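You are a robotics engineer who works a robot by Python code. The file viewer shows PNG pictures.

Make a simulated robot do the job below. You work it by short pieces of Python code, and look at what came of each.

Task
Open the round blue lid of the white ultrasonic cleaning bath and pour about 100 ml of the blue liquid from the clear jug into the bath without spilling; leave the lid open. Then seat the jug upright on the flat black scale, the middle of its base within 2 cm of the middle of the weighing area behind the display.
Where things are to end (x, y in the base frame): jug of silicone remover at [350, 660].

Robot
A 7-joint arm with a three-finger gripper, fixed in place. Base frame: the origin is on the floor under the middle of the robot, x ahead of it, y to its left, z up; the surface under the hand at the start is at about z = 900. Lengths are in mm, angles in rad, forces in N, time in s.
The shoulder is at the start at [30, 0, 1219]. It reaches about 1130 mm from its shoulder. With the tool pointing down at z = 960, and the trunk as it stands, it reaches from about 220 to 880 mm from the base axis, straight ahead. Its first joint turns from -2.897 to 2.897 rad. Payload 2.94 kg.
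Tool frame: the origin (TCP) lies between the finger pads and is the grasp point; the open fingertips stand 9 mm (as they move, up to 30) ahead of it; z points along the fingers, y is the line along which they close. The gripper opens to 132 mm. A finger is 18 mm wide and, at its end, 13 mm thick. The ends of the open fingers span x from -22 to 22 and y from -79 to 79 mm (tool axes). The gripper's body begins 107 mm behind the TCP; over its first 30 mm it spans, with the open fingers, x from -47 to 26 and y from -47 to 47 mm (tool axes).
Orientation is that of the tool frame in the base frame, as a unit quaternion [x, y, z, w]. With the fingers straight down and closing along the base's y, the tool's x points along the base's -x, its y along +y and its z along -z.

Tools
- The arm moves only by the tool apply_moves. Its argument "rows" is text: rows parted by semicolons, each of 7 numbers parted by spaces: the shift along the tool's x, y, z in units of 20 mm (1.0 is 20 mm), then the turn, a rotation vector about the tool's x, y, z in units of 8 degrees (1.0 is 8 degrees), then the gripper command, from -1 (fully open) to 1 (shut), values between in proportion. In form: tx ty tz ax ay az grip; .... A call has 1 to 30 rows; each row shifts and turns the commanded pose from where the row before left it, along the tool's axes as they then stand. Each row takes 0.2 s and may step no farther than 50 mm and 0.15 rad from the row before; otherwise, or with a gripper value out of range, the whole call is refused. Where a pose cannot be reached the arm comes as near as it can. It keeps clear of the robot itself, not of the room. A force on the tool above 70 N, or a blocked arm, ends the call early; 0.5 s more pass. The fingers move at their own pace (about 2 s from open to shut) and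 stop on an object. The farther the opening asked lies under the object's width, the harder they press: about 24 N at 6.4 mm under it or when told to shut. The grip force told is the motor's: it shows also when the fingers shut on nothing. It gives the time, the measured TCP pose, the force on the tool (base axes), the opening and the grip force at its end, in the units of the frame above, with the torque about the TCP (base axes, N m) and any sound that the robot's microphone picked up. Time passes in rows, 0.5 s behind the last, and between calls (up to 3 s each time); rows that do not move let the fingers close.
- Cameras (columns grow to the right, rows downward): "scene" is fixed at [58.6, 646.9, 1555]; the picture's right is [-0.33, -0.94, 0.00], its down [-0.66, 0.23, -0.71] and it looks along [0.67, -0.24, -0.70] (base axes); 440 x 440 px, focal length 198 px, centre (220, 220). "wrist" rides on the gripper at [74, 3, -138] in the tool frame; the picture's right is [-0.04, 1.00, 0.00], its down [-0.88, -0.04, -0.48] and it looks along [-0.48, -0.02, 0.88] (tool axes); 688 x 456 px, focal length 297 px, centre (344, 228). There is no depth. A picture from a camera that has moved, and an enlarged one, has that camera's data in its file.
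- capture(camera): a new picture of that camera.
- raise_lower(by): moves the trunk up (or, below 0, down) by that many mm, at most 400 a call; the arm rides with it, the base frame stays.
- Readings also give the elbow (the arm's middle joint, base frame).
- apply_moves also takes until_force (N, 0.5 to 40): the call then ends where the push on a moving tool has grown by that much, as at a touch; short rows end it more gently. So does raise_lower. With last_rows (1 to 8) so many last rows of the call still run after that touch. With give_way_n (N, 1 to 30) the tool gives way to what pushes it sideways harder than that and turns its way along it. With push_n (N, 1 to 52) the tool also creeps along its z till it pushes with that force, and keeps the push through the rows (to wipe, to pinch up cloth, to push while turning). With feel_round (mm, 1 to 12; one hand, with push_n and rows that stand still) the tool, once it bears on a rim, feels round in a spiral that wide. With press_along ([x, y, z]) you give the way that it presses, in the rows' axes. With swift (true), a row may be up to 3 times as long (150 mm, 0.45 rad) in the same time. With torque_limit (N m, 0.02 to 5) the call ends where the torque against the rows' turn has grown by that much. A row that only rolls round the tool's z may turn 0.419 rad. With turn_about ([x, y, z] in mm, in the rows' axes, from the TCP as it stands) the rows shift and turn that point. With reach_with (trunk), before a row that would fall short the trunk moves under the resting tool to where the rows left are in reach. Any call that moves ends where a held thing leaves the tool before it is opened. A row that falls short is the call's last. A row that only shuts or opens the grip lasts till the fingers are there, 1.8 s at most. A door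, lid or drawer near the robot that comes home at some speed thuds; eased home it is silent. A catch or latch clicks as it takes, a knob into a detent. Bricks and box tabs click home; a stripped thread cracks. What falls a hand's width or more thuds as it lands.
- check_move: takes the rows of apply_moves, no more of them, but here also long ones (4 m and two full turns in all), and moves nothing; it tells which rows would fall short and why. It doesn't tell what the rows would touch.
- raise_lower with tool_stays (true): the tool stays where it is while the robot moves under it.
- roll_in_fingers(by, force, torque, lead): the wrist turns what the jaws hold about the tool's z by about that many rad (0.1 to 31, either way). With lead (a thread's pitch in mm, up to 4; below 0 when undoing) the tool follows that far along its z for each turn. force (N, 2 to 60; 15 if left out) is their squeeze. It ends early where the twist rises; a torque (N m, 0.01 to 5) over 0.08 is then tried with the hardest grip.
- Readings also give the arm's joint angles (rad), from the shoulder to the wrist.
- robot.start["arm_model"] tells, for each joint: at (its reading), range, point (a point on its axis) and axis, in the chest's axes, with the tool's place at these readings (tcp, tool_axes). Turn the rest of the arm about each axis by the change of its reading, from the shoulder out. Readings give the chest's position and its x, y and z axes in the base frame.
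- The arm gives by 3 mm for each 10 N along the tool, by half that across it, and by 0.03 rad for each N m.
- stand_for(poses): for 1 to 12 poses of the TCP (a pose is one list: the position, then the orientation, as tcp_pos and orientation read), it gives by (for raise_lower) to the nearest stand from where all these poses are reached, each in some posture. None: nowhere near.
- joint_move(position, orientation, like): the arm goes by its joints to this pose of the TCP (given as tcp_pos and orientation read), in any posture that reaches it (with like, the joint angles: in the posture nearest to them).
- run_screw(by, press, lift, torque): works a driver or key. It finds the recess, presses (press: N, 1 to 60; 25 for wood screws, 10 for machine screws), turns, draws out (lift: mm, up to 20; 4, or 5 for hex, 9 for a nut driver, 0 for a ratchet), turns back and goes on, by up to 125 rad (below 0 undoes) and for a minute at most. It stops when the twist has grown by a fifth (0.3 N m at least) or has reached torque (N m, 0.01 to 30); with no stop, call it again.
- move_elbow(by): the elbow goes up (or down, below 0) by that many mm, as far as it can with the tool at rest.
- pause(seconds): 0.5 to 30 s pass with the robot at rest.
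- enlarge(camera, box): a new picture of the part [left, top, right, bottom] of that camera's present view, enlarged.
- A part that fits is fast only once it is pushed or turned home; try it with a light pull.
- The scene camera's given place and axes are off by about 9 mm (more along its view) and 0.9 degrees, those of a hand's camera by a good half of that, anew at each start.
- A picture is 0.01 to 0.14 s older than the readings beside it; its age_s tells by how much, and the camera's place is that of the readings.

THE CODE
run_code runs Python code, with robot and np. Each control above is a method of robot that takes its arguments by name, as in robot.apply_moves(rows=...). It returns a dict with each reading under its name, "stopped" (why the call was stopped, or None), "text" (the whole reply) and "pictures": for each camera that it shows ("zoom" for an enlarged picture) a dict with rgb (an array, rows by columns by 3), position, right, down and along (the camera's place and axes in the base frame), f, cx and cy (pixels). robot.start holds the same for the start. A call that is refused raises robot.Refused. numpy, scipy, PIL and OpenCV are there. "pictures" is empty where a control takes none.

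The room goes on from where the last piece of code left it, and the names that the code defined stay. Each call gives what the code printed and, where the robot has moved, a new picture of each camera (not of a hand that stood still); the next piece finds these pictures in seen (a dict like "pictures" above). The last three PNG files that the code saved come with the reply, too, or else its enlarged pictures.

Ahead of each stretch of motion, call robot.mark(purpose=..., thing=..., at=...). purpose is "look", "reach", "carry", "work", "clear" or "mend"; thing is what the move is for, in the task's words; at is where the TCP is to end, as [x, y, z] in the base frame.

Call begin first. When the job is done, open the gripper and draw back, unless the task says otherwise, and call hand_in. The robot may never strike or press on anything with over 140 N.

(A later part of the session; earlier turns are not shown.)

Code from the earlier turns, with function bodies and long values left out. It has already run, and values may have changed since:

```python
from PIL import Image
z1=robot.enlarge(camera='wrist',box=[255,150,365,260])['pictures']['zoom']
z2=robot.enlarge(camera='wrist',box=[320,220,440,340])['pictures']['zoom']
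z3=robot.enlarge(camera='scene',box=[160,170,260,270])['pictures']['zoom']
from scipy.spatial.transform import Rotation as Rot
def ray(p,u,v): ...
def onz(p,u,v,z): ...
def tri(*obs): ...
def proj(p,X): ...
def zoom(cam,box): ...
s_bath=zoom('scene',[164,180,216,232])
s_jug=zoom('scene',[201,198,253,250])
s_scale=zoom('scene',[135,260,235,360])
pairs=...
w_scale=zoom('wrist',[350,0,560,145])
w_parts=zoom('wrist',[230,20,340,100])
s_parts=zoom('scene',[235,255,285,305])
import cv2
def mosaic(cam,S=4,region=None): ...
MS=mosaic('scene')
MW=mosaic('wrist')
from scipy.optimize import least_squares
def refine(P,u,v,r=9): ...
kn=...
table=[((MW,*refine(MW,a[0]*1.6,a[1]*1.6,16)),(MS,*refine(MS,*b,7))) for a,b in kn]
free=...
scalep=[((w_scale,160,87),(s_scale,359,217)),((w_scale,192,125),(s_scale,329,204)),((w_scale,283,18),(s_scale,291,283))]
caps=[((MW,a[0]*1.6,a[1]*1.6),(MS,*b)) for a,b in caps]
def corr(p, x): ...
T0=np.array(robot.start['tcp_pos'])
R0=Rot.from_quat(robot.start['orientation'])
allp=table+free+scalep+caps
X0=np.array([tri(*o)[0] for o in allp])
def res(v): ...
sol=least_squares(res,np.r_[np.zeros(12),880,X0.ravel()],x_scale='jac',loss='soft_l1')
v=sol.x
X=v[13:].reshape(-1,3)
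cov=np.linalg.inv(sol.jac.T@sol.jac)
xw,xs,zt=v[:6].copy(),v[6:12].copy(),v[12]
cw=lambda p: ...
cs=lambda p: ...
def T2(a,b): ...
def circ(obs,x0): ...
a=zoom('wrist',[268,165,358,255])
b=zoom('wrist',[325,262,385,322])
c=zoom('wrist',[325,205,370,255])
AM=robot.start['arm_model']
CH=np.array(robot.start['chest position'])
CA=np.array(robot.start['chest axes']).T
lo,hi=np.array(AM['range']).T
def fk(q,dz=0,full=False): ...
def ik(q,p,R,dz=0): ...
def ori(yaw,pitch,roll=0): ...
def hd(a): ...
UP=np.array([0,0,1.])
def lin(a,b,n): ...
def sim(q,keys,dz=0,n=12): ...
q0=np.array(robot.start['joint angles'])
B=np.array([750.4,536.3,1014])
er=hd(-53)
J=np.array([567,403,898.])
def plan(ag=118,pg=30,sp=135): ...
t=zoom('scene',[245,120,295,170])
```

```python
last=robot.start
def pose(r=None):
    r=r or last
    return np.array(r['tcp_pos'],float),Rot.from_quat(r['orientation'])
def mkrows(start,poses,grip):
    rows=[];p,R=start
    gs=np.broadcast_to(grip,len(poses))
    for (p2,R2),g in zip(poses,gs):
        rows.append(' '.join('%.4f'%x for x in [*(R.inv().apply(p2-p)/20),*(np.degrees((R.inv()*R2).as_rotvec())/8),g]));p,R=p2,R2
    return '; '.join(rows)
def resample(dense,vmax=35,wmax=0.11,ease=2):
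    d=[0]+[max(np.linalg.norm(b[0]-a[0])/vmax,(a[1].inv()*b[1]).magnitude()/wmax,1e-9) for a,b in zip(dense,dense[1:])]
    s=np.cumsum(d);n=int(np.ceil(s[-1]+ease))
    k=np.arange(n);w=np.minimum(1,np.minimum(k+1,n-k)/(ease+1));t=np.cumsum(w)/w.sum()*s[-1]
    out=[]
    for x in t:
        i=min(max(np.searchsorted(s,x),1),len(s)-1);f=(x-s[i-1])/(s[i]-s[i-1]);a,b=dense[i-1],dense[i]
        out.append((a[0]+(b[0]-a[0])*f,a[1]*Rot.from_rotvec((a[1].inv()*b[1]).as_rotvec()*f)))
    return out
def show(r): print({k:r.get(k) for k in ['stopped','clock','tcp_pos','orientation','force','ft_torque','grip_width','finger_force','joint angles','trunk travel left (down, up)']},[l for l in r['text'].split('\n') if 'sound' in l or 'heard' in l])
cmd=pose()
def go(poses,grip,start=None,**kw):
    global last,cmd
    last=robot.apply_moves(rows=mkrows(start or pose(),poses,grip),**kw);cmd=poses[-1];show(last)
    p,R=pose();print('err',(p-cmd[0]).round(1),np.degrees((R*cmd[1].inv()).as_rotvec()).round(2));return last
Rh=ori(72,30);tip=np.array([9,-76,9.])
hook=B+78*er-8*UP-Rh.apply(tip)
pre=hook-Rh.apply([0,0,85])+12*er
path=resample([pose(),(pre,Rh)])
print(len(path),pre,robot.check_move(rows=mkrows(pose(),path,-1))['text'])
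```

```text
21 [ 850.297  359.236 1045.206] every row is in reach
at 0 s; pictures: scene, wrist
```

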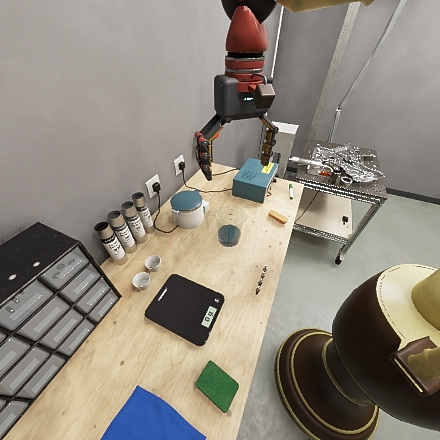

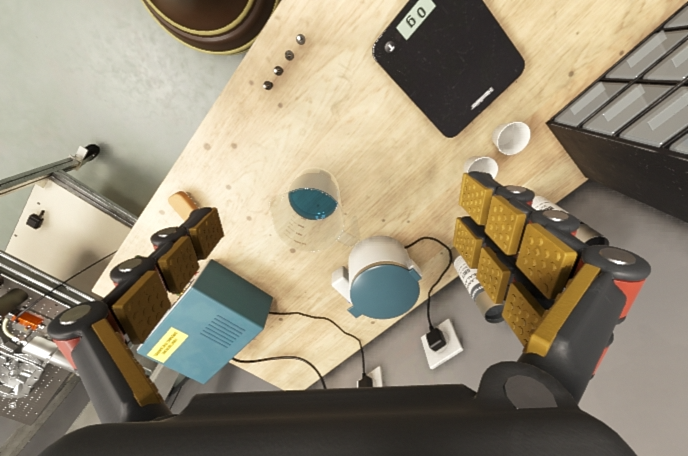

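```python
robot.mark(purpose='reach',thing='round blue lid of the ultrasonic cleaning bath',at=hook.round().tolist())
go(path,-1)
r1=last
MW1=mosaic('wrist');MS1=mosaic('scene',region=(150,120,370,300))
Image.fromarray(MS1['rgb']).save('ms.png');Image.fromarray(MW1['rgb']).resize((1720,1140)).save('mw.png')
```

```text
{'stopped': None, 'clock': 5.4, 'tcp_pos': [851.1, 359.3, 1046.8], 'orientation': [0.699, 0.508, 0.406, -0.296], 'force': [-0.4, -0.2, 0.5], 'ft_torque': [-0.02, 0.01, -0.01], 'grip_width': 131.9, 'finger_force': 0.1, 'joint angles': [-0.182, 0.895, 0.297, 1.025, 1.388, 0.894, 1.117], 'trunk travel left (down, up)': [-283.0, 257.0]} []
err [0.8 0.1 1.6] [ 0.36 -0.04  0.06]
at 5 s; pictures: scene, wrist, ms.png, mw.png
```

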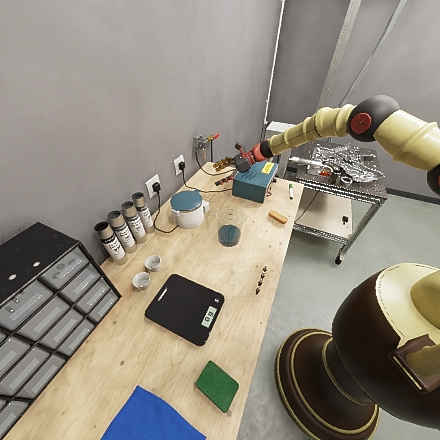

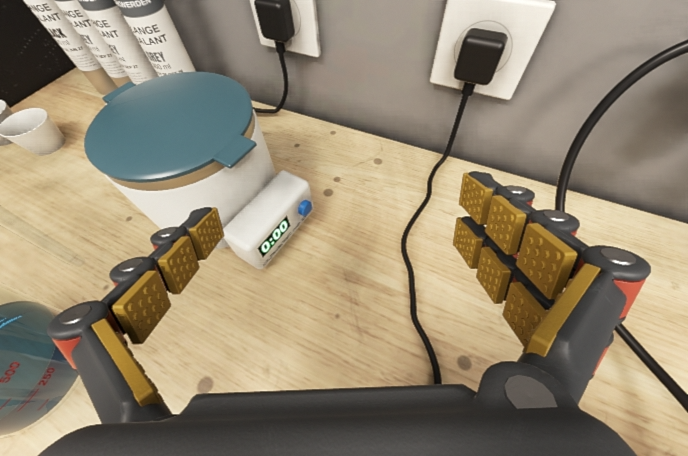

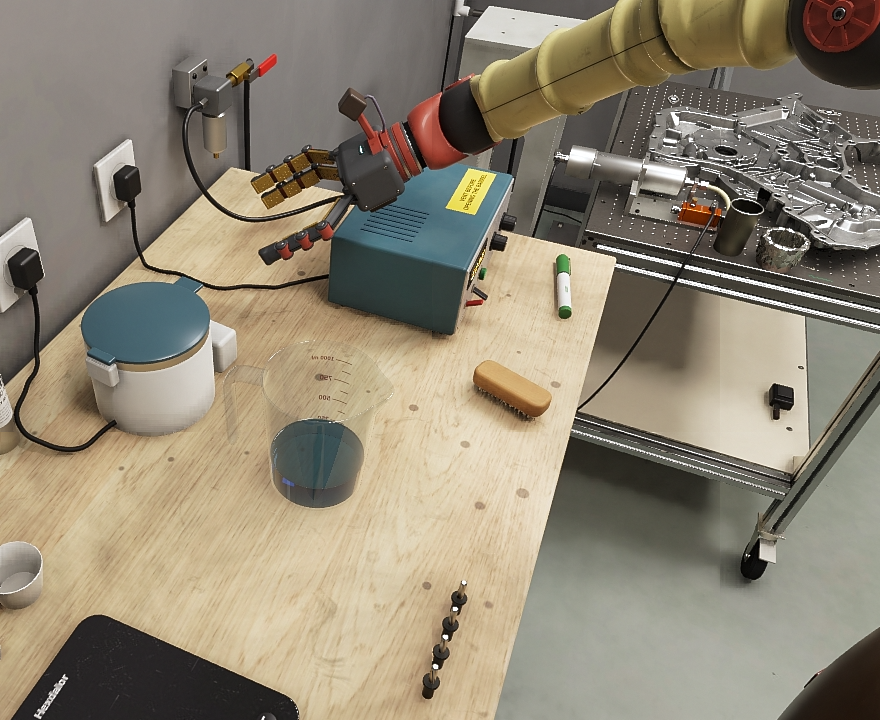

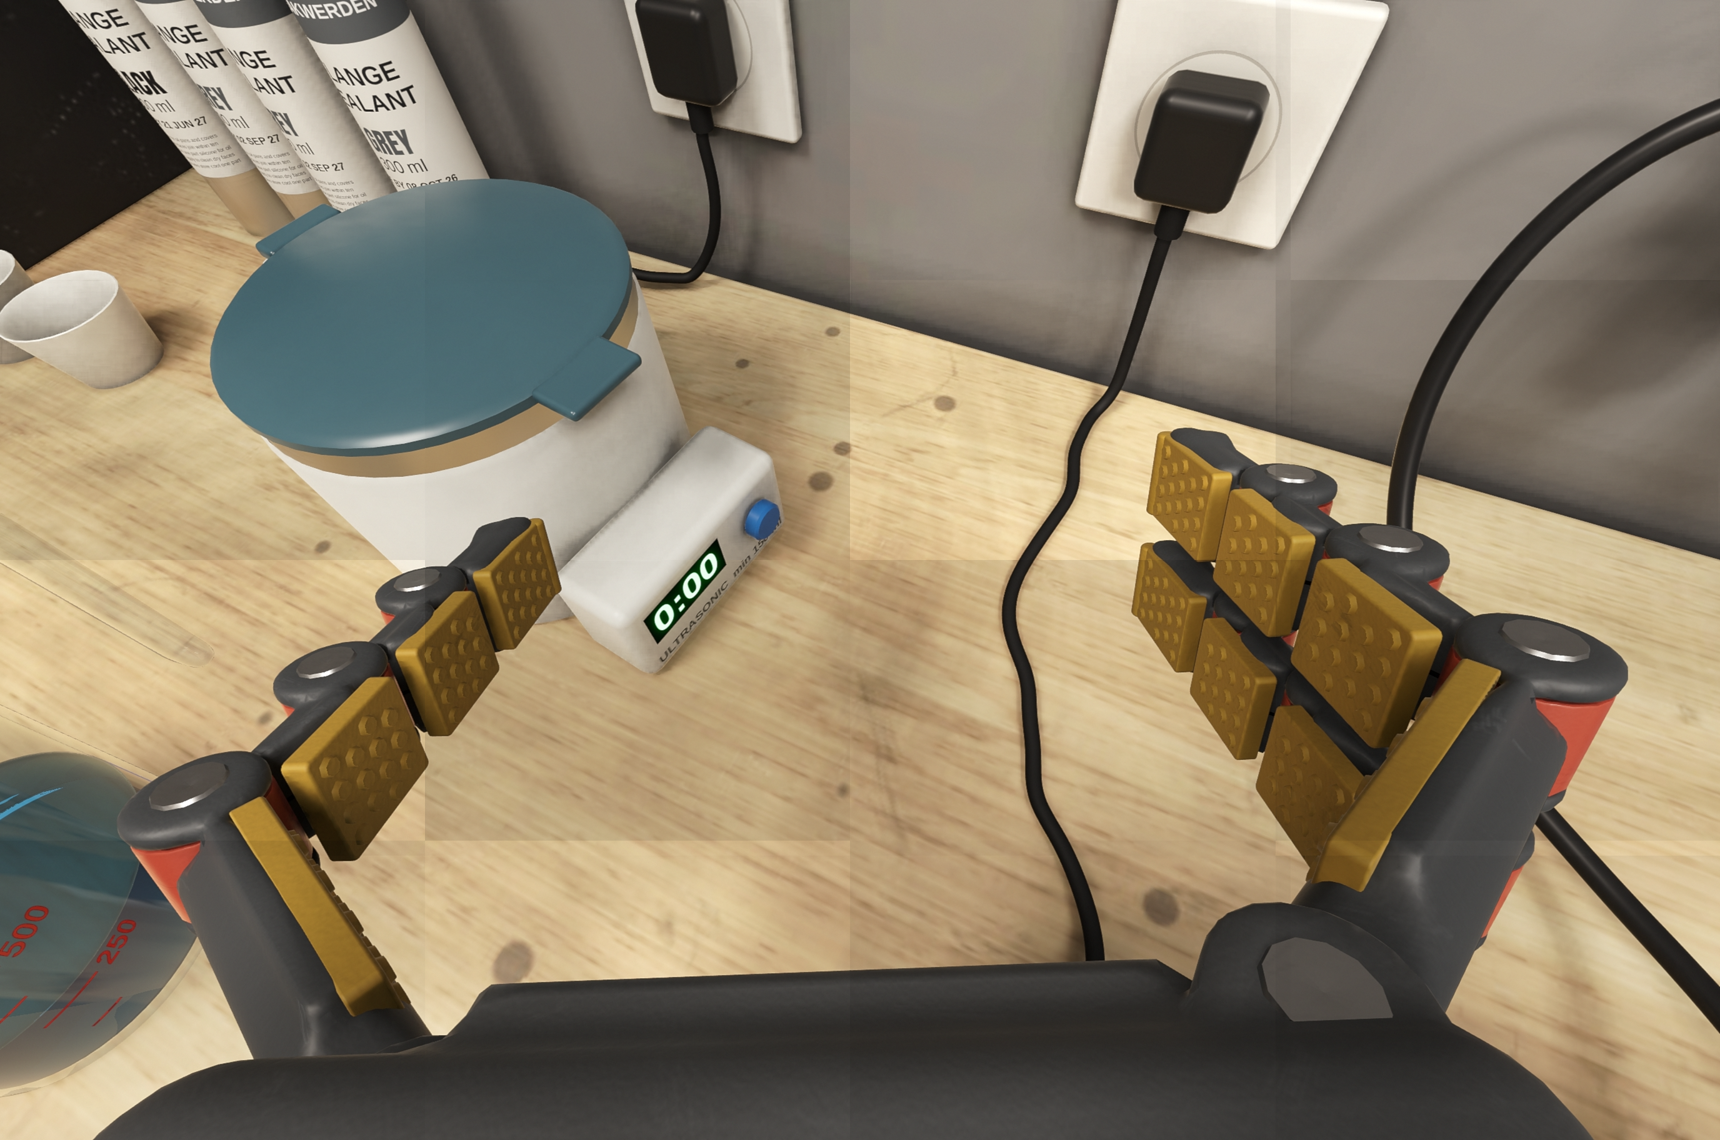

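```python
for p in (MW,MW1,z1,z2,w_scale,w_parts,a,b,c): p['cam']='w'
for p in (MS,MS1,z3,s_bath,s_jug,s_scale,s_parts): p['cam']='s'
za,zb,zc=a,b,c
k1=lambda u,v:(MW1,*refine(MW1,u*1.6,v*1.6,40 if v>800 else 22))
tb=[list(t) for t in table]
tb[7].append(k1(513,961));tb[8].append(k1(322,547));tb[10]=[(MW,701*1.6,798.5*1.6),tb[10][1],k1(1161,906)]
tb+=[[(z2,316.5,389.5),k1(820,481)],[(z1,490.5,265),(s_jug,91,297),(MW1,265*1.6,718*1.6)]]
fr=[list(t) for t in free+scalep]
fr[0]=[(zb,287,364),(s_bath,309,95),(MW1,575*1.6,413*1.6)];fr[1]=[(zb,354,427),(s_bath,266,78),(MW1,639*1.6,358*1.6)]
fr[2].append((MW1,258*1.6,245*1.6));fr[3].append((MW1,324*1.6,206*1.6))
allp=tb+fr+caps
def C(p): return corr(p,xw if p['cam']=='w' else xs)
def TR(*o): return tri(*[(C(p),u,w) for p,u,w in o])
X0=np.array([TR(*o)[0] for o in allp])
def res(v):
    xw,xs,zt=v[:6],v[6:12],v[12];X=v[13:].reshape(-1,3);r=[];cache={}
    for o,x in zip(allp,X):
        for (p,u,w) in o:
            if id(p) not in cache: cache[id(p)]=corr(p,xw if p['cam']=='w' else xs)
            r+=list((proj(cache[id(p)],x)-[u,w])/p['f']/(0.0012 if x[2]<1200 else 0.004))
    n=len(tb);r+=list((X[:n,2]-zt)/0.3)
    Cc=R0.inv().apply(X[-6:]-T0)
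    r+=list((Cc[:3,1]+Cc[3:,1])/1)+list((Cc[:3,2]-Cc[3:,2])/1)+list((Cc[:3,0]-23.5)/1.5)+list((Cc[3:,0]-10.5)/1.5)
    r+=list(xw[:3]/4)+list(xw[3:]/0.007)+list(xs[:3]/[7,7,12])+list(xs[3:]/0.013)
    return np.array(r)
sol=least_squares(res,np.r_[xw,xs,zt,X0.ravel()],x_scale='jac',loss='soft_l1');v=sol.x
print(v[:3],np.degrees(v[3:6]),v[6:9],np.degrees(v[9:12]),v[12],sol.cost,np.abs(sol.fun).max())
xw,xs,zt=v[:6].copy(),v[6:12].copy(),v[12];X=v[13:].reshape(-1,3);print(X[len(tb):].round(1));print(R0.inv().apply(X[-6:]-T0))
S=lambda L:[(u*1.6,w*1.6) for u,w in L]
print('band bottom',circ([(C(MW1),S([(290,456),(340,474),(400,476),(470,464),(540,430),(625,345)])),(C(z2),[(250,207),(300,170),(370,156),(425,166)]),(C(s_bath),[(170,280),(250,265),(305,228)])],[750,535,1005,70]))
print('lid bottom',circ([(C(MW1),S([(290,446),(340,454),(400,451),(470,435),(520,412),(620,320)])),(C(z2),[(250,219),(300,181),(370,167),(425,176)]),(C(s_bath),[(170,264),(250,249),(305,212)])],[750,535,1005,70]))
print('hinge',TR((z2,454,194),(s_bath,126,247)),TR((z2,488,233),(s_bath,80,226)))
tt=TR((MW,541*1.6,520*1.6),(dict(t,cam='s'),172,408));print(R0.inv().apply(tt[0]-T0),tt[1])
print('jug rim',circ([(cw(z1),[(325,158),(400,175),(460,222),(486,300),(470,355),(420,407),(365,422),(290,412),(225,368),(195,315)]),(cs(s_jug),[(124,150),(137,102),(180,70),(240,59),(300,70),(345,102),(140,190)])],[560,390,1045,58]))
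print('liquid',circ([(cw(z1),[(255,180),(262,225),(300,272),(360,291),(455,240),(350,94),(290,115),(430,125)]),(cs(s_jug),[(141,295),(160,255),(200,232),(245,226),(300,240),(330,275),(337,305),(320,345),(280,368),(230,374),(180,358)])],[560,390,940,48]))
print('scale',[onz(cs(s_scale),u,w,X[-7,2]).round(0) for u,w in [(168,53),(403,157),(297,388),(34,245),(291,283),(329,204),(359,217),(323,298)]])
e=zoom('wrist',[0,290,150,440])
```

```text
[3.003 2.38  0.393] [ 0.132  0.46  -0.121] [  9.37   -2.09  -13.654] [ 0.127  0.715 -0.021] 894.2720350110324 112.24356953662866 59.07284014030953
[[ 794.2  462.  1011.4]
 [ 817.6  479.8 1011.2]
 [ 692.4  592.5 1012.6]
 [ 715.5  610.9 1012.5]
 [ 600.8  354.9 1017.3]
 [ 600.4  356.2  990.3]
 [ 598.2  358.2  963.4]
 [ 525.1  345.8 1042.3]
 [ 301.   404.2  944.7]
 [ 322.5  383.2  945.2]
 [ 344.   362.   945.3]
 [ 365.5  340.6  944.8]
 [ 290.6  558.   913.3]
 [ 307.5  575.6  911.9]
 [ 264.3  617.5  912.9]
 [ 394.5  542.  1360.2]
 [ 394.5  543.  1386.3]
 [ 394.2  543.5 1412.8]
 [ 408.5  384.9 1360.8]
 [ 408.7  384.4 1386.8]
 [ 408.6  384.1 1413.3]]
[[ 23.751  78.367 -17.095]
 [ 23.83   79.334 -43.19 ]
 [ 24.113  79.72  -69.675]
 [  9.759 -78.782 -17.45 ]
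 [  9.632 -79.315 -43.452]
 [  9.7   -79.596 -69.914]]
band bottom (array([751.9, 539.1, 996.1,  69.5]), array([ 0. ,  0.4,  0.3,  0.9, -0.5, -0.4,  0.8, -0.1, -0.5,  0.3,  0.9, -0.9, -1.2]))
lid bottom (array([ 752.3,  539.5, 1008. ,   71.2]), array([ 0.1, -0.1, -0.1,  0.4, -0.1, -0.1,  0.7,  0.6, -0.3, -0.2,  0.6, -0.5, -1.1]))
hinge (array([ 694.1,  584. , 1017. ]), [0.6, 0.6]) (array([ 719.8,  602.9, 1016. ]), [0.2, 0.2])
[  7.675 -68.275  12.652] [0.9, 0.9]
jug rim (array([ 568.4,  404.4, 1039.9,   58.8]), array([ 1.3,  0.2,  0.2, -0. , -0.4,  1.2,  0.5,  0.1,  0.2,  0.8, -1.8, -0.9,  0.7,  1. ,  0. , -3. , -0.1]))
liquid (array([568.2, 403.2, 932.7,  50.4]), array([-0.4, -0.3,  0.4,  0.2,  0.6,  0.5,  0.4, -0.5, -0.4, -0.8, -0.8,  0.2,  1.9, -0.7, -0.8, -0.2, -0.3,  0.5,  0.4]))
scale [array([473., 665., 913.]), array([322., 511., 913.]), array([202., 631., 913.]), array([351., 784., 913.]), array([264., 617., 913.]), array([307., 576., 913.]), array([291., 558., 913.]), array([248., 599., 913.])]
at 5 s; pictures: 104_zoom.png
```

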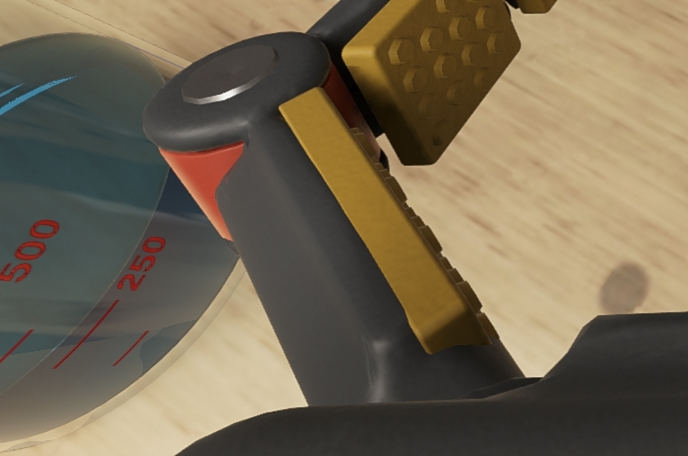

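```python
for it in range(2):
    for i,(o,x) in enumerate(zip(allp,X)):
        e=[np.linalg.norm(proj(C(p),x)-[u,w])/p['f']/0.0012 for p,u,w in o]
        if max(e)>1.5: print(i,x.round(),np.round(e,1))
        if max(e)>5 and len(o)>2: o.pop(int(np.argmax(e)))
    sol=least_squares(res,v,x_scale='jac',loss='soft_l1');v=sol.x
    print(v[:3],np.degrees(v[3:6]),v[6:9],np.degrees(v[9:12]),v[12],sol.cost,np.abs(sol.fun).max())
    xw,xs,zt=v[:6].copy(),v[6:12].copy(),v[12];X=v[13:].reshape(-1,3)
print(X[len(tb):].round(1));print(R0.inv().apply(X[-6:]-T0))
print('band bottom',circ([(C(MW1),S([(290,456),(340,474),(400,476),(470,464),(540,430),(625,345)])),(C(z2),[(250,207),(300,170),(370,156),(425,166)]),(C(s_bath),[(170,280),(250,265),(305,228)])],[750,535,1005,70]))
print('lid bottom',circ([(C(MW1),S([(290,446),(340,454),(400,451),(470,435),(520,412),(620,320)])),(C(z2),[(250,219),(300,181),(370,167),(425,176)]),(C(s_bath),[(170,264),(250,249),(305,212)])],[750,535,1005,70]))
```

```text
7 [715. 332. 894.] [8.  4.3 0.7]
10 [931. 280. 894.] [0.7 7.  0.4]
14 [878. 502. 894.] [64.6  1. ]
18 [ 692.  593. 1013.] [2.9 0.4 1. ]
[ 3.283  3.102 -0.864] [ 0.219  0.387 -0.18 ] [  8.837  -3.683 -14.707] [ 0.025  0.801 -0.095] 894.8807584440149 96.84939840499581 58.63062144735671
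7 [715. 331. 895.] [4.5 0.3]
14 [877. 502. 895.] [64.1  1. ]
18 [ 691.  592. 1013.] [2.6 0.5 1. ]
[ 3.283  3.102 -0.864] [ 0.219  0.387 -0.18 ] [  8.837  -3.683 -14.707] [ 0.025  0.801 -0.095] 894.8807569821291 96.84939840498839 58.63062253383274
[[ 793.7  461.6 1011.8]
 [ 817.1  479.5 1011.6]
 [ 691.4  592.2 1013.3]
 [ 714.6  610.5 1013.3]
 [ 600.5  354.3 1017.7]
 [ 600.1  355.6  990.7]
 [ 597.9  357.5  963.7]
 [ 524.8  345.2 1043. ]
 [ 300.2  403.6  945.9]
 [ 321.7  382.6  946.3]
 [ 343.2  361.3  946.3]
 [ 364.7  339.9  945.8]
 [ 289.7  557.4  914.4]
 [ 306.6  575.   913. ]
 [ 263.4  617.   913.9]
 [ 394.3  542.1 1361.4]
 [ 394.3  543.1 1387.6]
 [ 394.1  543.6 1414.1]
 [ 408.5  384.8 1362.1]
 [ 408.7  384.3 1388.1]
 [ 408.8  384.1 1414.6]]
[[ 23.896  78.466 -18.354]
 [ 23.953  79.459 -44.465]
 [ 24.22   79.856 -70.975]
 [  9.746 -78.839 -18.703]
 [  9.55  -79.378 -44.705]
 [  9.546 -79.661 -71.192]]
band bottom (array([751.2, 538.6, 996.4,  69.4]), array([ 0.3,  0.5,  0.3,  0.9, -0.5, -0.4,  0.6, -0.3, -0.6,  0.3,  1. , -0.9, -1.2]))
lid bottom (array([ 751.7,  539. , 1008.3,   71. ]), array([ 0.4,  0.1, -0.1,  0.3, -0.2, -0.1,  0.5,  0.4, -0.4, -0.1,  0.7, -0.4, -1. ]))
at 5 s; pictures: none, as the robot has not moved
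```

```python
allp[14][1]=(MW1,843*1.6,448.5*1.6)
allp[7][:]=[(z1,272.5,417.5),(s_jug,243.5,137.5),(MW1,513*1.6,961*1.6)]
allp[18].pop(0)
sol=least_squares(res,v,x_scale='jac',loss='soft_l1');v=sol.x
print(v[:3],np.degrees(v[3:6]),v[6:9],np.degrees(v[9:12]),v[12],sol.cost,np.abs(sol.fun).max())
xw,xs,zt=v[:6].copy(),v[6:12].copy(),v[12];X=v[13:].reshape(-1,3)
print(X[len(tb):].round(1));print(R0.inv().apply(X[-6:]-T0))
print('lid bottom',circ([(C(MW1),S([(290,446),(340,454),(400,451),(470,435),(520,412),(620,320)])),(C(z2),[(250,219),(300,181),(370,167),(425,176)]),(C(s_bath),[(170,264),(250,249),(305,212)])],[750,535,1005,70]))
tt=TR((MW,541*1.6,520*1.6),(dict(t,cam='s'),172,408));print(R0.inv().apply(tt[0]-T0),tt[1])
print('tab', [onz(C(MW1),u*1.6,w*1.6,X[16,2]).round(1) for u,w in [(533,393),(575,412),(640,357),(598,336)]])
print('tab low corner px',proj(C(MW1),X[16]-[0,0,4])/1.6)
```

```text
[ 3.36   3.674 -1.937] [ 0.302  0.378 -0.133] [  8.545  -4.817 -16.26 ] [-0.06   0.828 -0.074] 895.3133660881972 58.659382418792035 44.16322109662941
[[ 793.4  461.6 1012.1]
 [ 816.9  479.4 1011.9]
 [ 691.   592.7 1014. ]
 [ 714.2  610.7 1014. ]
 [ 600.1  354.2 1018. ]
 [ 599.6  355.5  990.9]
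 [ 597.4  357.4  963.9]
 [ 524.2  345.2 1043.4]
 [ 299.3  403.8  946.5]
 [ 320.8  382.8  946.9]
 [ 342.4  361.4  946.9]
 [ 363.9  340.   946.3]
 [ 288.8  557.8  915. ]
 [ 305.8  575.4  913.5]
 [ 262.5  617.5  914.5]
 [ 394.3  542.3 1362.4]
 [ 394.3  543.3 1388.6]
 [ 394.1  543.7 1415.2]
 [ 408.4  384.7 1363. ]
 [ 408.6  384.2 1389.1]
 [ 408.7  384.  1415.6]]
[[ 23.945  78.625 -19.346]
 [ 23.975  79.604 -45.511]
 [ 24.219  79.98  -72.076]
 [  9.874 -78.929 -19.629]
 [  9.657 -79.461 -45.676]
 [  9.629 -79.733 -72.209]]
lid bottom (array([ 751.4,  538.9, 1008.6,   71.1]), array([ 0.4,  0.1, -0.1,  0.3, -0.2, -0.1,  0.6,  0.4, -0.5, -0.2,  0.8, -0.5, -1.1]))
[  8.08  -68.28   10.253] [0.9, 0.9]
tab [array([ 781.8,  475.5, 1012.1]), array([ 793.5,  462.1, 1012.1]), array([ 817.3,  479.5, 1012.1]), array([ 805.7,  495.1, 1012.1])]
tab low corner px [579.418 422.173]
at 5 s; pictures: none, as the robot has not moved
```

```python
allp[14].pop(0)
sol=least_squares(res,v,x_scale='jac',loss='soft_l1');v=sol.x
print(v[:3],np.degrees(v[3:6]),v[6:9],np.degrees(v[9:12]),v[12],sol.cost,np.abs(sol.fun).max())
xw,xs,zt=v[:6].copy(),v[6:12].copy(),v[12];X=v[13:].reshape(-1,3);print(X[16:20])
er=hd(-52.3);eh=hd(37.7)
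B=(X[16]+X[17])/2-87*er-3.5*UP;print(B)
hook=B+77*er-1*eh-16*UP-Rh.apply(tip)
robot.mark(purpose='reach',thing='round blue lid of the ultrasonic cleaning bath',at=hook.round().tolist())
go(resample([pose(),(hook-Rh.apply([0,0,35])+2*er,Rh),(hook,Rh)],vmax=18),-1)
e1=zoom('wrist',[130,150,280,270]);e2=zoom('scene',[175,170,230,225])
```

```text
[ 3.287  2.921 -1.289] [0.163 0.414 0.017] [  8.271  -4.115 -14.96 ] [0.022 0.815 0.084] 895.867682566062 7.005230834104091 1.2466717218859575
[[ 794.001  461.376 1012.385]
 [ 817.463  479.104 1012.165]
 [ 692.257  592.516 1014.011]
 [ 715.447  610.548 1013.912]]
[ 752.529  539.077 1008.775]
{'stopped': None, 'clock': 7.5, 'tcp_pos': [866.7, 441.7, 989.9], 'orientation': [0.7, 0.512, 0.403, -0.292], 'force': [0.5, 0.5, 0.0], 'ft_torque': [0.0, 0.02, 0.01], 'grip_width': 131.9, 'finger_force': 0.1, 'joint angles': [-0.281, 1.094, 0.237, 0.848, 1.389, 0.815, 1.189], 'trunk travel left (down, up)': [-283.0, 257.0]} []
err [-0.6 -0.7  0.4] [-0.36 -0.12  0.24]
at 7 s; pictures: scene, wrist, 106_zoom.png, 107_zoom.png
```

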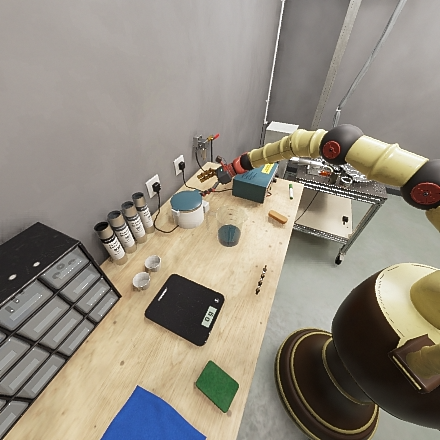

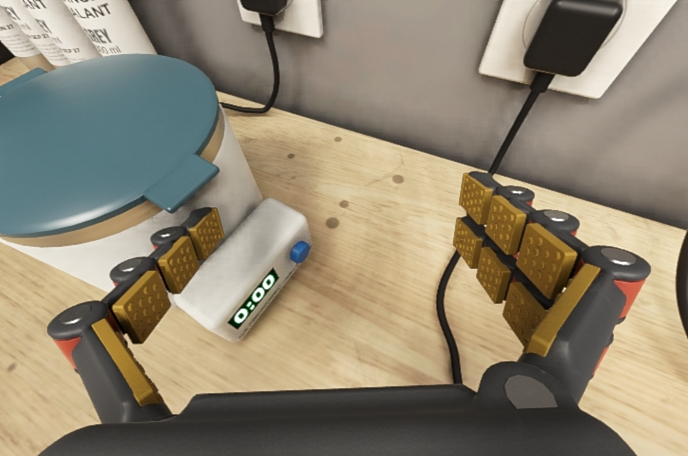

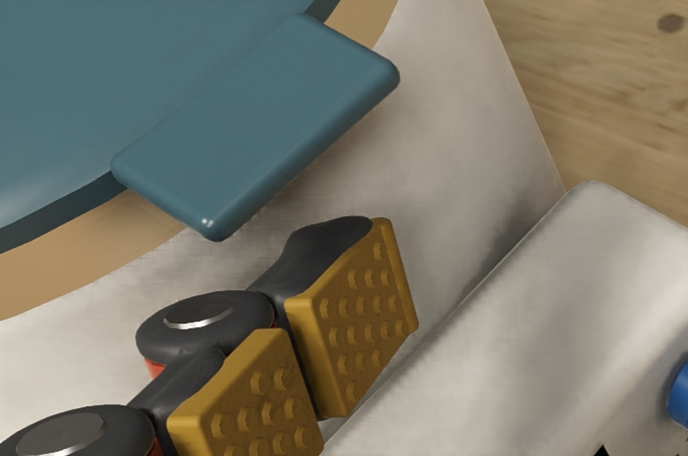

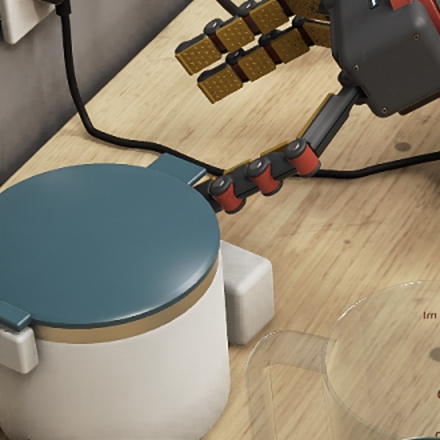

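```python
e1['cam']='w';e2['cam']='s'
L=lambda P:np.round([(P-B)@er,(P-B)@eh,(P-B)[2]],1)
ta=TR((e1,211,226),(MW1,574*1.6,412*1.6),(e2,208,168));tb_=TR((e1,394,68),(MW1,638*1.6,357*1.6));print(L(ta[0]),ta[1],L(tb_[0]),tb_[1])
p,R=pose()
for u,w in [(380,222),(345,218),(300,232),(285,255),(198,313),(140,330)]:
    o,d=ray(C(e1),u,w);ot=R.inv().apply(o-p);dt=R.inv().apply(d);x=ot+dt*(8-ot[0])/dt[0];print(x.round(1),L(p+R.apply(x)))
```

```text
[ 88.2 -16.    5.3] [0.2, 0.5, 0.7] [86.5 14.8  3.4] [0.1, 0.1]
[  8.  -66.1   6.9] [ 86.7   1.5 -15.7]
[  8.  -71.9   8.8] [ 81.   -0.4 -16.7]
[  8.  -76.5   4.5] [ 79.3  -6.1 -14.5]
[  8.  -75.3  -3. ] [ 84.  -10.7 -10.8]
[  8.  -78.8 -18.8] [ 88.8 -23.9  -2.8]
[  8.  -83.8 -22.5] [ 86.5 -29.5  -0.9]
at 7 s; pictures: none, as the robot has not moved
```

```python
H=B-74*er
def tp(r,f): return (H+r*(er*np.cos(np.radians(f))+UP*np.sin(np.radians(f)))-Rh.apply(tip),Rh)
robot.mark(purpose='work',thing='round blue lid of the ultrasonic cleaning bath',at=tp(142,95)[0].round().tolist())
P=lambda r,z:(B+r*er+z*UP-Rh.apply(tip),Rh)
r=go([P(75,-12),P(74,-7),P(74,-2),P(74,3),P(74,8),P(73.5,13)],-1,until_force=6)
if not r['stopped']:
    dense=[pose()]+[tp(np.interp(f,[8,25],[148,142]),f) for f in np.arange(8,70.1,2)]
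    go(resample(dense,vmax=16),-1)
e1=zoom('wrist',[60,140,360,400]);e2=zoom('scene',[155,155,230,230])
```

```text
{'stopped': None, 'clock': 9.7, 'tcp_pos': [864.3, 447.1, 1017.7], 'orientation': [0.702, 0.506, 0.406, -0.294], 'force': [0.5, -0.2, 0.2], 'ft_torque': [-0.01, -0.03, 0.02], 'grip_width': 131.9, 'finger_force': 0.0, 'joint angles': [-0.286, 1.045, 0.237, 0.88, 1.388, 0.812, 1.215], 'trunk travel left (down, up)': [-283.0, 257.0]} []
err [-1.7  1.4 -0.8] [ 0.19  0.05 -0.37]
{'stopped': None, 'clock': 12.7, 'tcp_pos': [806.5, 522.7, 1139.6], 'orientation': [0.699, 0.511, 0.405, -0.293], 'force': [0.9, 0.1, 0.4], 'ft_torque': [-0.03, -0.06, 0.02], 'grip_width': 131.9, 'finger_force': 0.1, 'joint angles': [-0.403, 0.815, 0.232, 1.038, 1.347, 0.735, 1.344], 'trunk travel left (down, up)': [-283.0, 257.0]} []
err [ 1.  -1.3  0.7] [-0.08 -0.23  0.19]
at 13 s; pictures: scene, wrist, 111_zoom.png, 112_zoom.png
```

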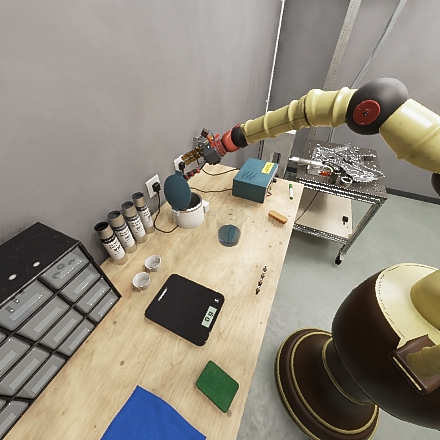

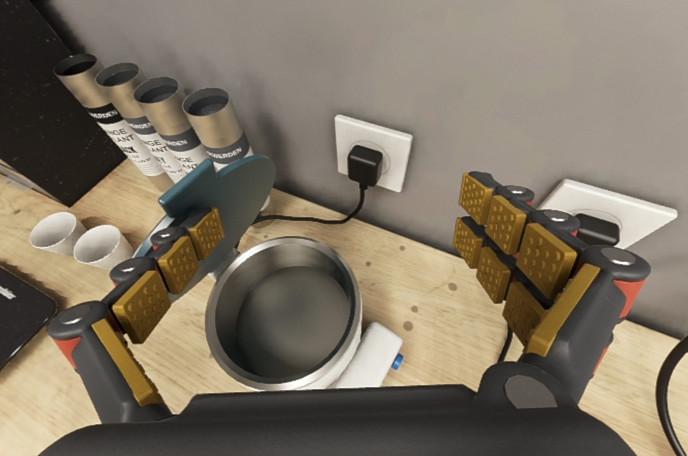

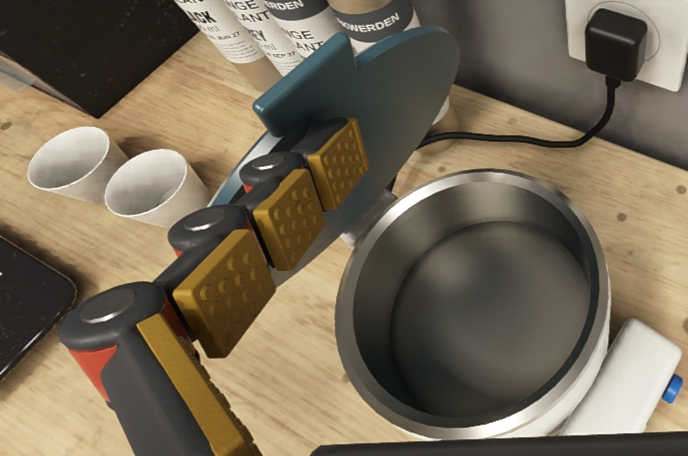

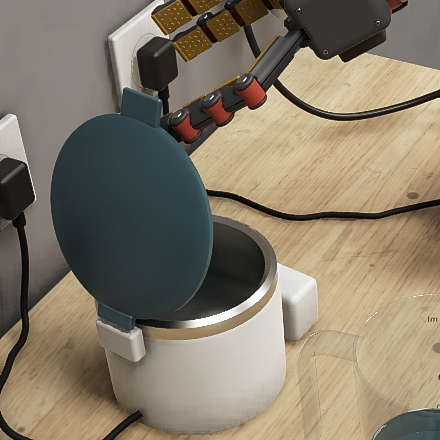

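```python
e1['cam']='w';e2['cam']='s'
ta=TR((e1,258,106),(e2,159,98));tb_=TR((e1,340,35),(e2,125,88));print(L(ta[0]),ta[1],L(tb_[0]),tb_[1])
wb=zoom('wrist',[190,225,380,400]);wb['cam']='w'
r=go([tp(142,f) for f in np.arange(72.5,97.6,2.5)],-1,until_force=2)
e1=zoom('wrist',[60,140,360,400]);e2=zoom('scene',[145,155,220,230])
```

```text
[-16.1 -14.7 158.4] [0.7, 0.7] [-17.3  14.1 157.4] [0.3, 0.3]
{'stopped': None, 'clock': 15.9, 'tcp_pos': [764.2, 577.6, 1147.5], 'orientation': [0.701, 0.509, 0.402, -0.296], 'force': [0.0, -0.1, 0.9], 'ft_torque': [-0.02, 0.04, 0.03], 'grip_width': 131.9, 'finger_force': 0.0, 'joint angles': [-0.492, 0.766, 0.255, 1.084, 1.389, 0.661, 1.353], 'trunk travel left (down, up)': [-283.0, 257.0]} []
err [-0.2  0.5  1.2] [0.01 0.34 0.16]
at 16 s; pictures: scene, wrist, 114_zoom.png, 116_zoom.png, 117_zoom.png
```

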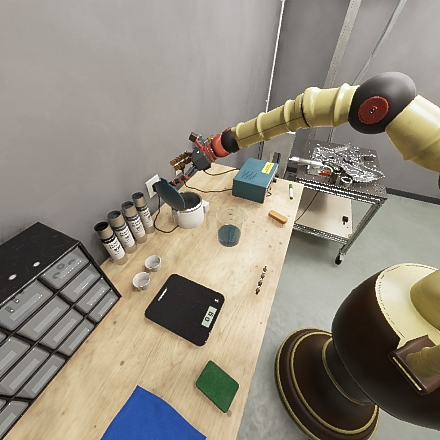

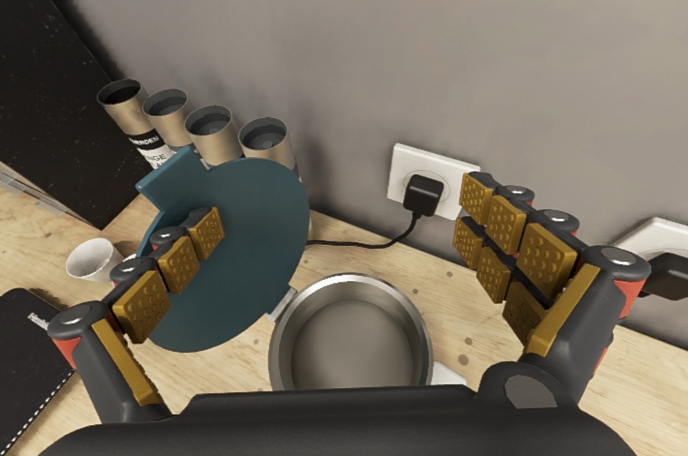

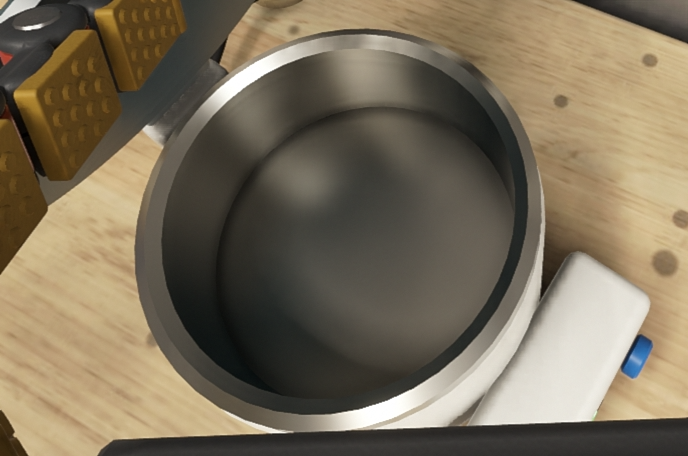

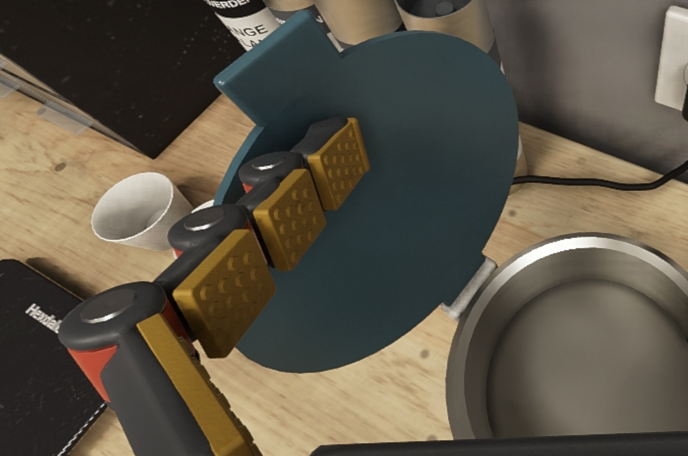

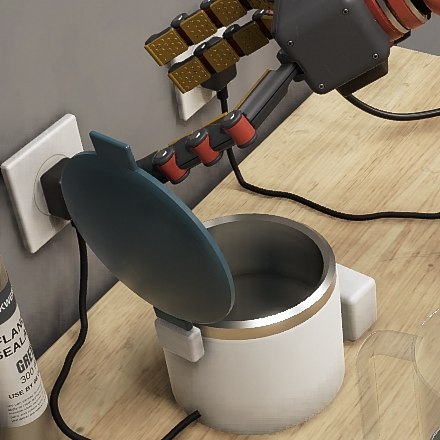

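```python
e1['cam']='w';e2['cam']='s'
ta=TR((e1,220,80),(e2,130,146));tb_=TR((e1,303,12),(e2,92,131));print(L(ta[0]),ta[1],L(tb_[0]),tb_[1])
print('inner rim',circ([(C(wb),[(162,235),(180,163),(240,90),(340,49),(420,57),(490,110),(527,205),(500,305),(420,385),(320,414),(230,383),(178,318)]),(C(e2),[(265,222),(300,230),(327,265),(310,303),(270,319),(230,321)]),(C(e1),[(465,385),(480,315),(530,262),(590,249),(660,275)])],[752,539,1008,60]))
print('floor',circ([(C(wb),[(217,270),(230,198),(290,133),(380,107),(450,122),(505,170),(255,380)]),(C(e1),[(486,380),(510,315),(590,279),(660,302)]),(C(e2),[(255,270),(290,278)])],[752,539,940,60]))
pw=C(wb);print([np.linalg.norm(onz(pw,u,w,1006)[:2]-B[:2]).round(1) for u,w in [(135,250),(360,29),(541,210),(310,431)]])
sj=zoom('scene',[200,199,252,251]);sj['cam']='s'
def overlay(P,curves,name,scale=2,enh=False):
    im=P['rgb']
    if enh:
        g=im.astype(np.float32);im=np.clip(g+2.0*(g-cv2.GaussianBlur(g,(0,0),6)),0,255).astype(np.uint8)
    im=cv2.resize(im,None,fx=scale,fy=scale,interpolation=cv2.INTER_CUBIC)
    for cu,col in curves:
        for u,w in proj(C(P),np.array(cu))*scale:
            if abs(u)<1e4 and abs(w)<1e4: cv2.circle(im,(int(u),int(w)),1,col,-1)
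    Image.fromarray(im).save(name)
ring=lambda c,r,z:[np.array([c[0],c[1],z])+r*hd(a) for a in range(0,360,6)]
rim=circ([(cw(z1),[(325,158),(400,175),(460,222),(486,300),(470,355),(420,407),(365,422),(290,412),(225,368),(195,315)]),(cs(s_jug),[(122,150),(137,102),(180,70),(240,59),(300,70),(140,190)])],[560,390,1045,58]);print(rim)
liq=circ([(cw(z1),[(255,180),(262,225),(300,272),(360,291),(455,240),(350,94),(290,115),(430,125)]),(cs(s_jug),[(141,295),(160,255),(200,232),(245,226),(300,240),(330,275),(337,305),(320,345),(280,368),(230,374),(180,358)]),(C(dict(e,cam='w')),[(80,33),(130,48),(160,185),(120,265),(60,335),(5,378)])],[560,390,940,48]);print(liq)
ee=dict(e,cam='w')
print('m250',TR((ee,54,368),(za,246,236)),'m375',TR((ee,32,330),(za,255,270),(s_jug,282,209)),'m1000',TR(*pairs['m1000']),TR(*pairs['m750']),TR(*pairs['m500']),'sp',TR(*pairs['spout']))
c0=liq[0]
cv=[(ring(c0,58.8,rim[0][2]),(255,0,0)),(ring(c0,c0[3],c0[2]),(0,255,0)),(ring(c0,50,zt),(0,0,255))]
overlay(sj,cv,'o1.png',2,True);overlay(za,cv,'o2.png',2,True)
```

```text
[-99.  -15.1 167.9] [1.0, 1.0] [-100.    14.4  168.3] [0.3, 0.3]
inner rim (array([ 753.8,  536.9, 1005. ,   63. ]), array([ 0. ,  1.1,  1.5,  1.1,  1.1, -0.1,  1.2,  0.7,  0.5,  1.1,  0.1, -0.7, -1.8, -0.5, -0.9,  2.4, -0.5, -2.7, -1.6, -0.2,  0.8, -0.7, -2. ]))
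floor (array([754.2, 538.1, 952.3,  62.7]), array([-0.8,  1.8,  0.6, -1.4, -0.6,  1.1,  0.8, -1.1,  0.6, -1.5,  0.9,  2.1, -2.6]))
[np.float64(70.0), np.float64(70.4), np.float64(71.1), np.float64(70.4)]
(array([ 567.4,  403.9, 1041.5,   59.1]), array([ 0.6, -0.2,  0.1,  0.1, -0.2,  1.3,  0.5, -0.2, -0.4,  0.1, -0.8, -0.9,  0.4,  0.4, -0.8,  0. ]))
Traceback (most recent call last):
  File "code17", line 19, in <module>
    liq=circ([(cw(z1),[(255,180),(262,225),(300,272),(360,291),(455,240),(350,94),(290,115),(430,125)]),(cs(s_jug),[(141,295),(160,255),(200,232),(245,226),(300,240),(330,275),(337,305),(320,345),(280,368),(230,374),(180,358)]),(C(dict(e,cam='w')),[(80,33),(130,48),(160,185),(120,265),(60,335),(5,378)])],[560,390,940,48]);print(liq)
                                                                                                                                                                                                                                       ~~~~^^^^^^^^^^^
TypeError: cannot convert dictionary update sequence element #0 to a sequence
at 16 s; pictures: 119_zoom.png
```

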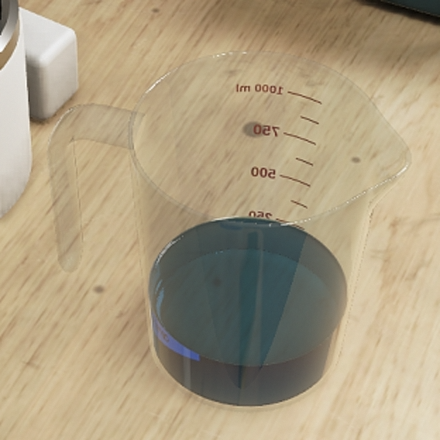

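```python
E=lambda u,w:(u/3.04*4,(290+w/3.04)*4)
liq=circ([(cw(z1),[(255,180),(262,225),(300,272),(360,291),(455,240),(350,94),(290,115),(430,125)]),(cs(s_jug),[(141,295),(160,255),(200,232),(245,226),(300,240),(330,275),(337,305),(320,345),(280,368),(230,374),(180,358)]),(C(MW1),[E(*x) for x in [(80,33),(130,48),(160,185),(120,265),(60,335),(5,378)]])],[560,390,940,48]);print(liq)
print('m250',TR((MW1,*E(54,368)),(za,246,236)),'m375',TR((MW1,*E(32,330)),(za,255,270),(s_jug,282,209)),'m1000',TR(*pairs['m1000']),TR(*pairs['m750']),TR(*pairs['m500']),'sp',TR(*pairs['spout']))
c0=liq[0]
cv=[(ring(c0,59,rim[0][2]),(255,0,0)),(ring(c0,c0[3],c0[2]),(0,255,0)),(ring(c0,50,zt),(0,0,255))]
overlay(sj,cv,'o1.png',2,True);overlay(za,cv,'o2.png',2,True)
print('handle',TR((z1,527,272),(s_jug,60,280),(MW1,205*1.6,660*1.6)),TR((z1,540,385),(s_jug,55,128)))
```

```text
(array([566.5, 403.6, 935.4,  50.2]), array([-0.1,  0.2,  1. ,  0.8,  0.7,  0.1,  0.3, -1. , -0.3, -0.9, -1.1, -0.1,  1.6, -0.7, -0.7,  0. , -0. ,  0.8,  0.7, -0.2, -0.1,  0.3,  0.4,
       -0.2, -1.4]))
m250 (array([596.9, 359.2, 933.1]), [0.3, 0.3]) m375 (array([604.8, 364.2, 948.5]), [0.4, 0.0, 0.4]) m1000 (array([ 600.3,  354.6, 1018.2]), [0.1, 0.1]) (array([599.9, 355.9, 991.2]), [0.1, 0.1]) (array([597.6, 357.8, 964.2]), [0.3, 0.3]) sp (array([ 524.4,  345.7, 1043.5]), [0.1, 0.1])
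handle (array([618.2, 482.6, 921.6]), [1.1, 1.2, 0.5]) (array([ 615.6,  483.4, 1033.6]), [1.1, 1.1])
at 16 s; pictures: o1.png, o2.png
```

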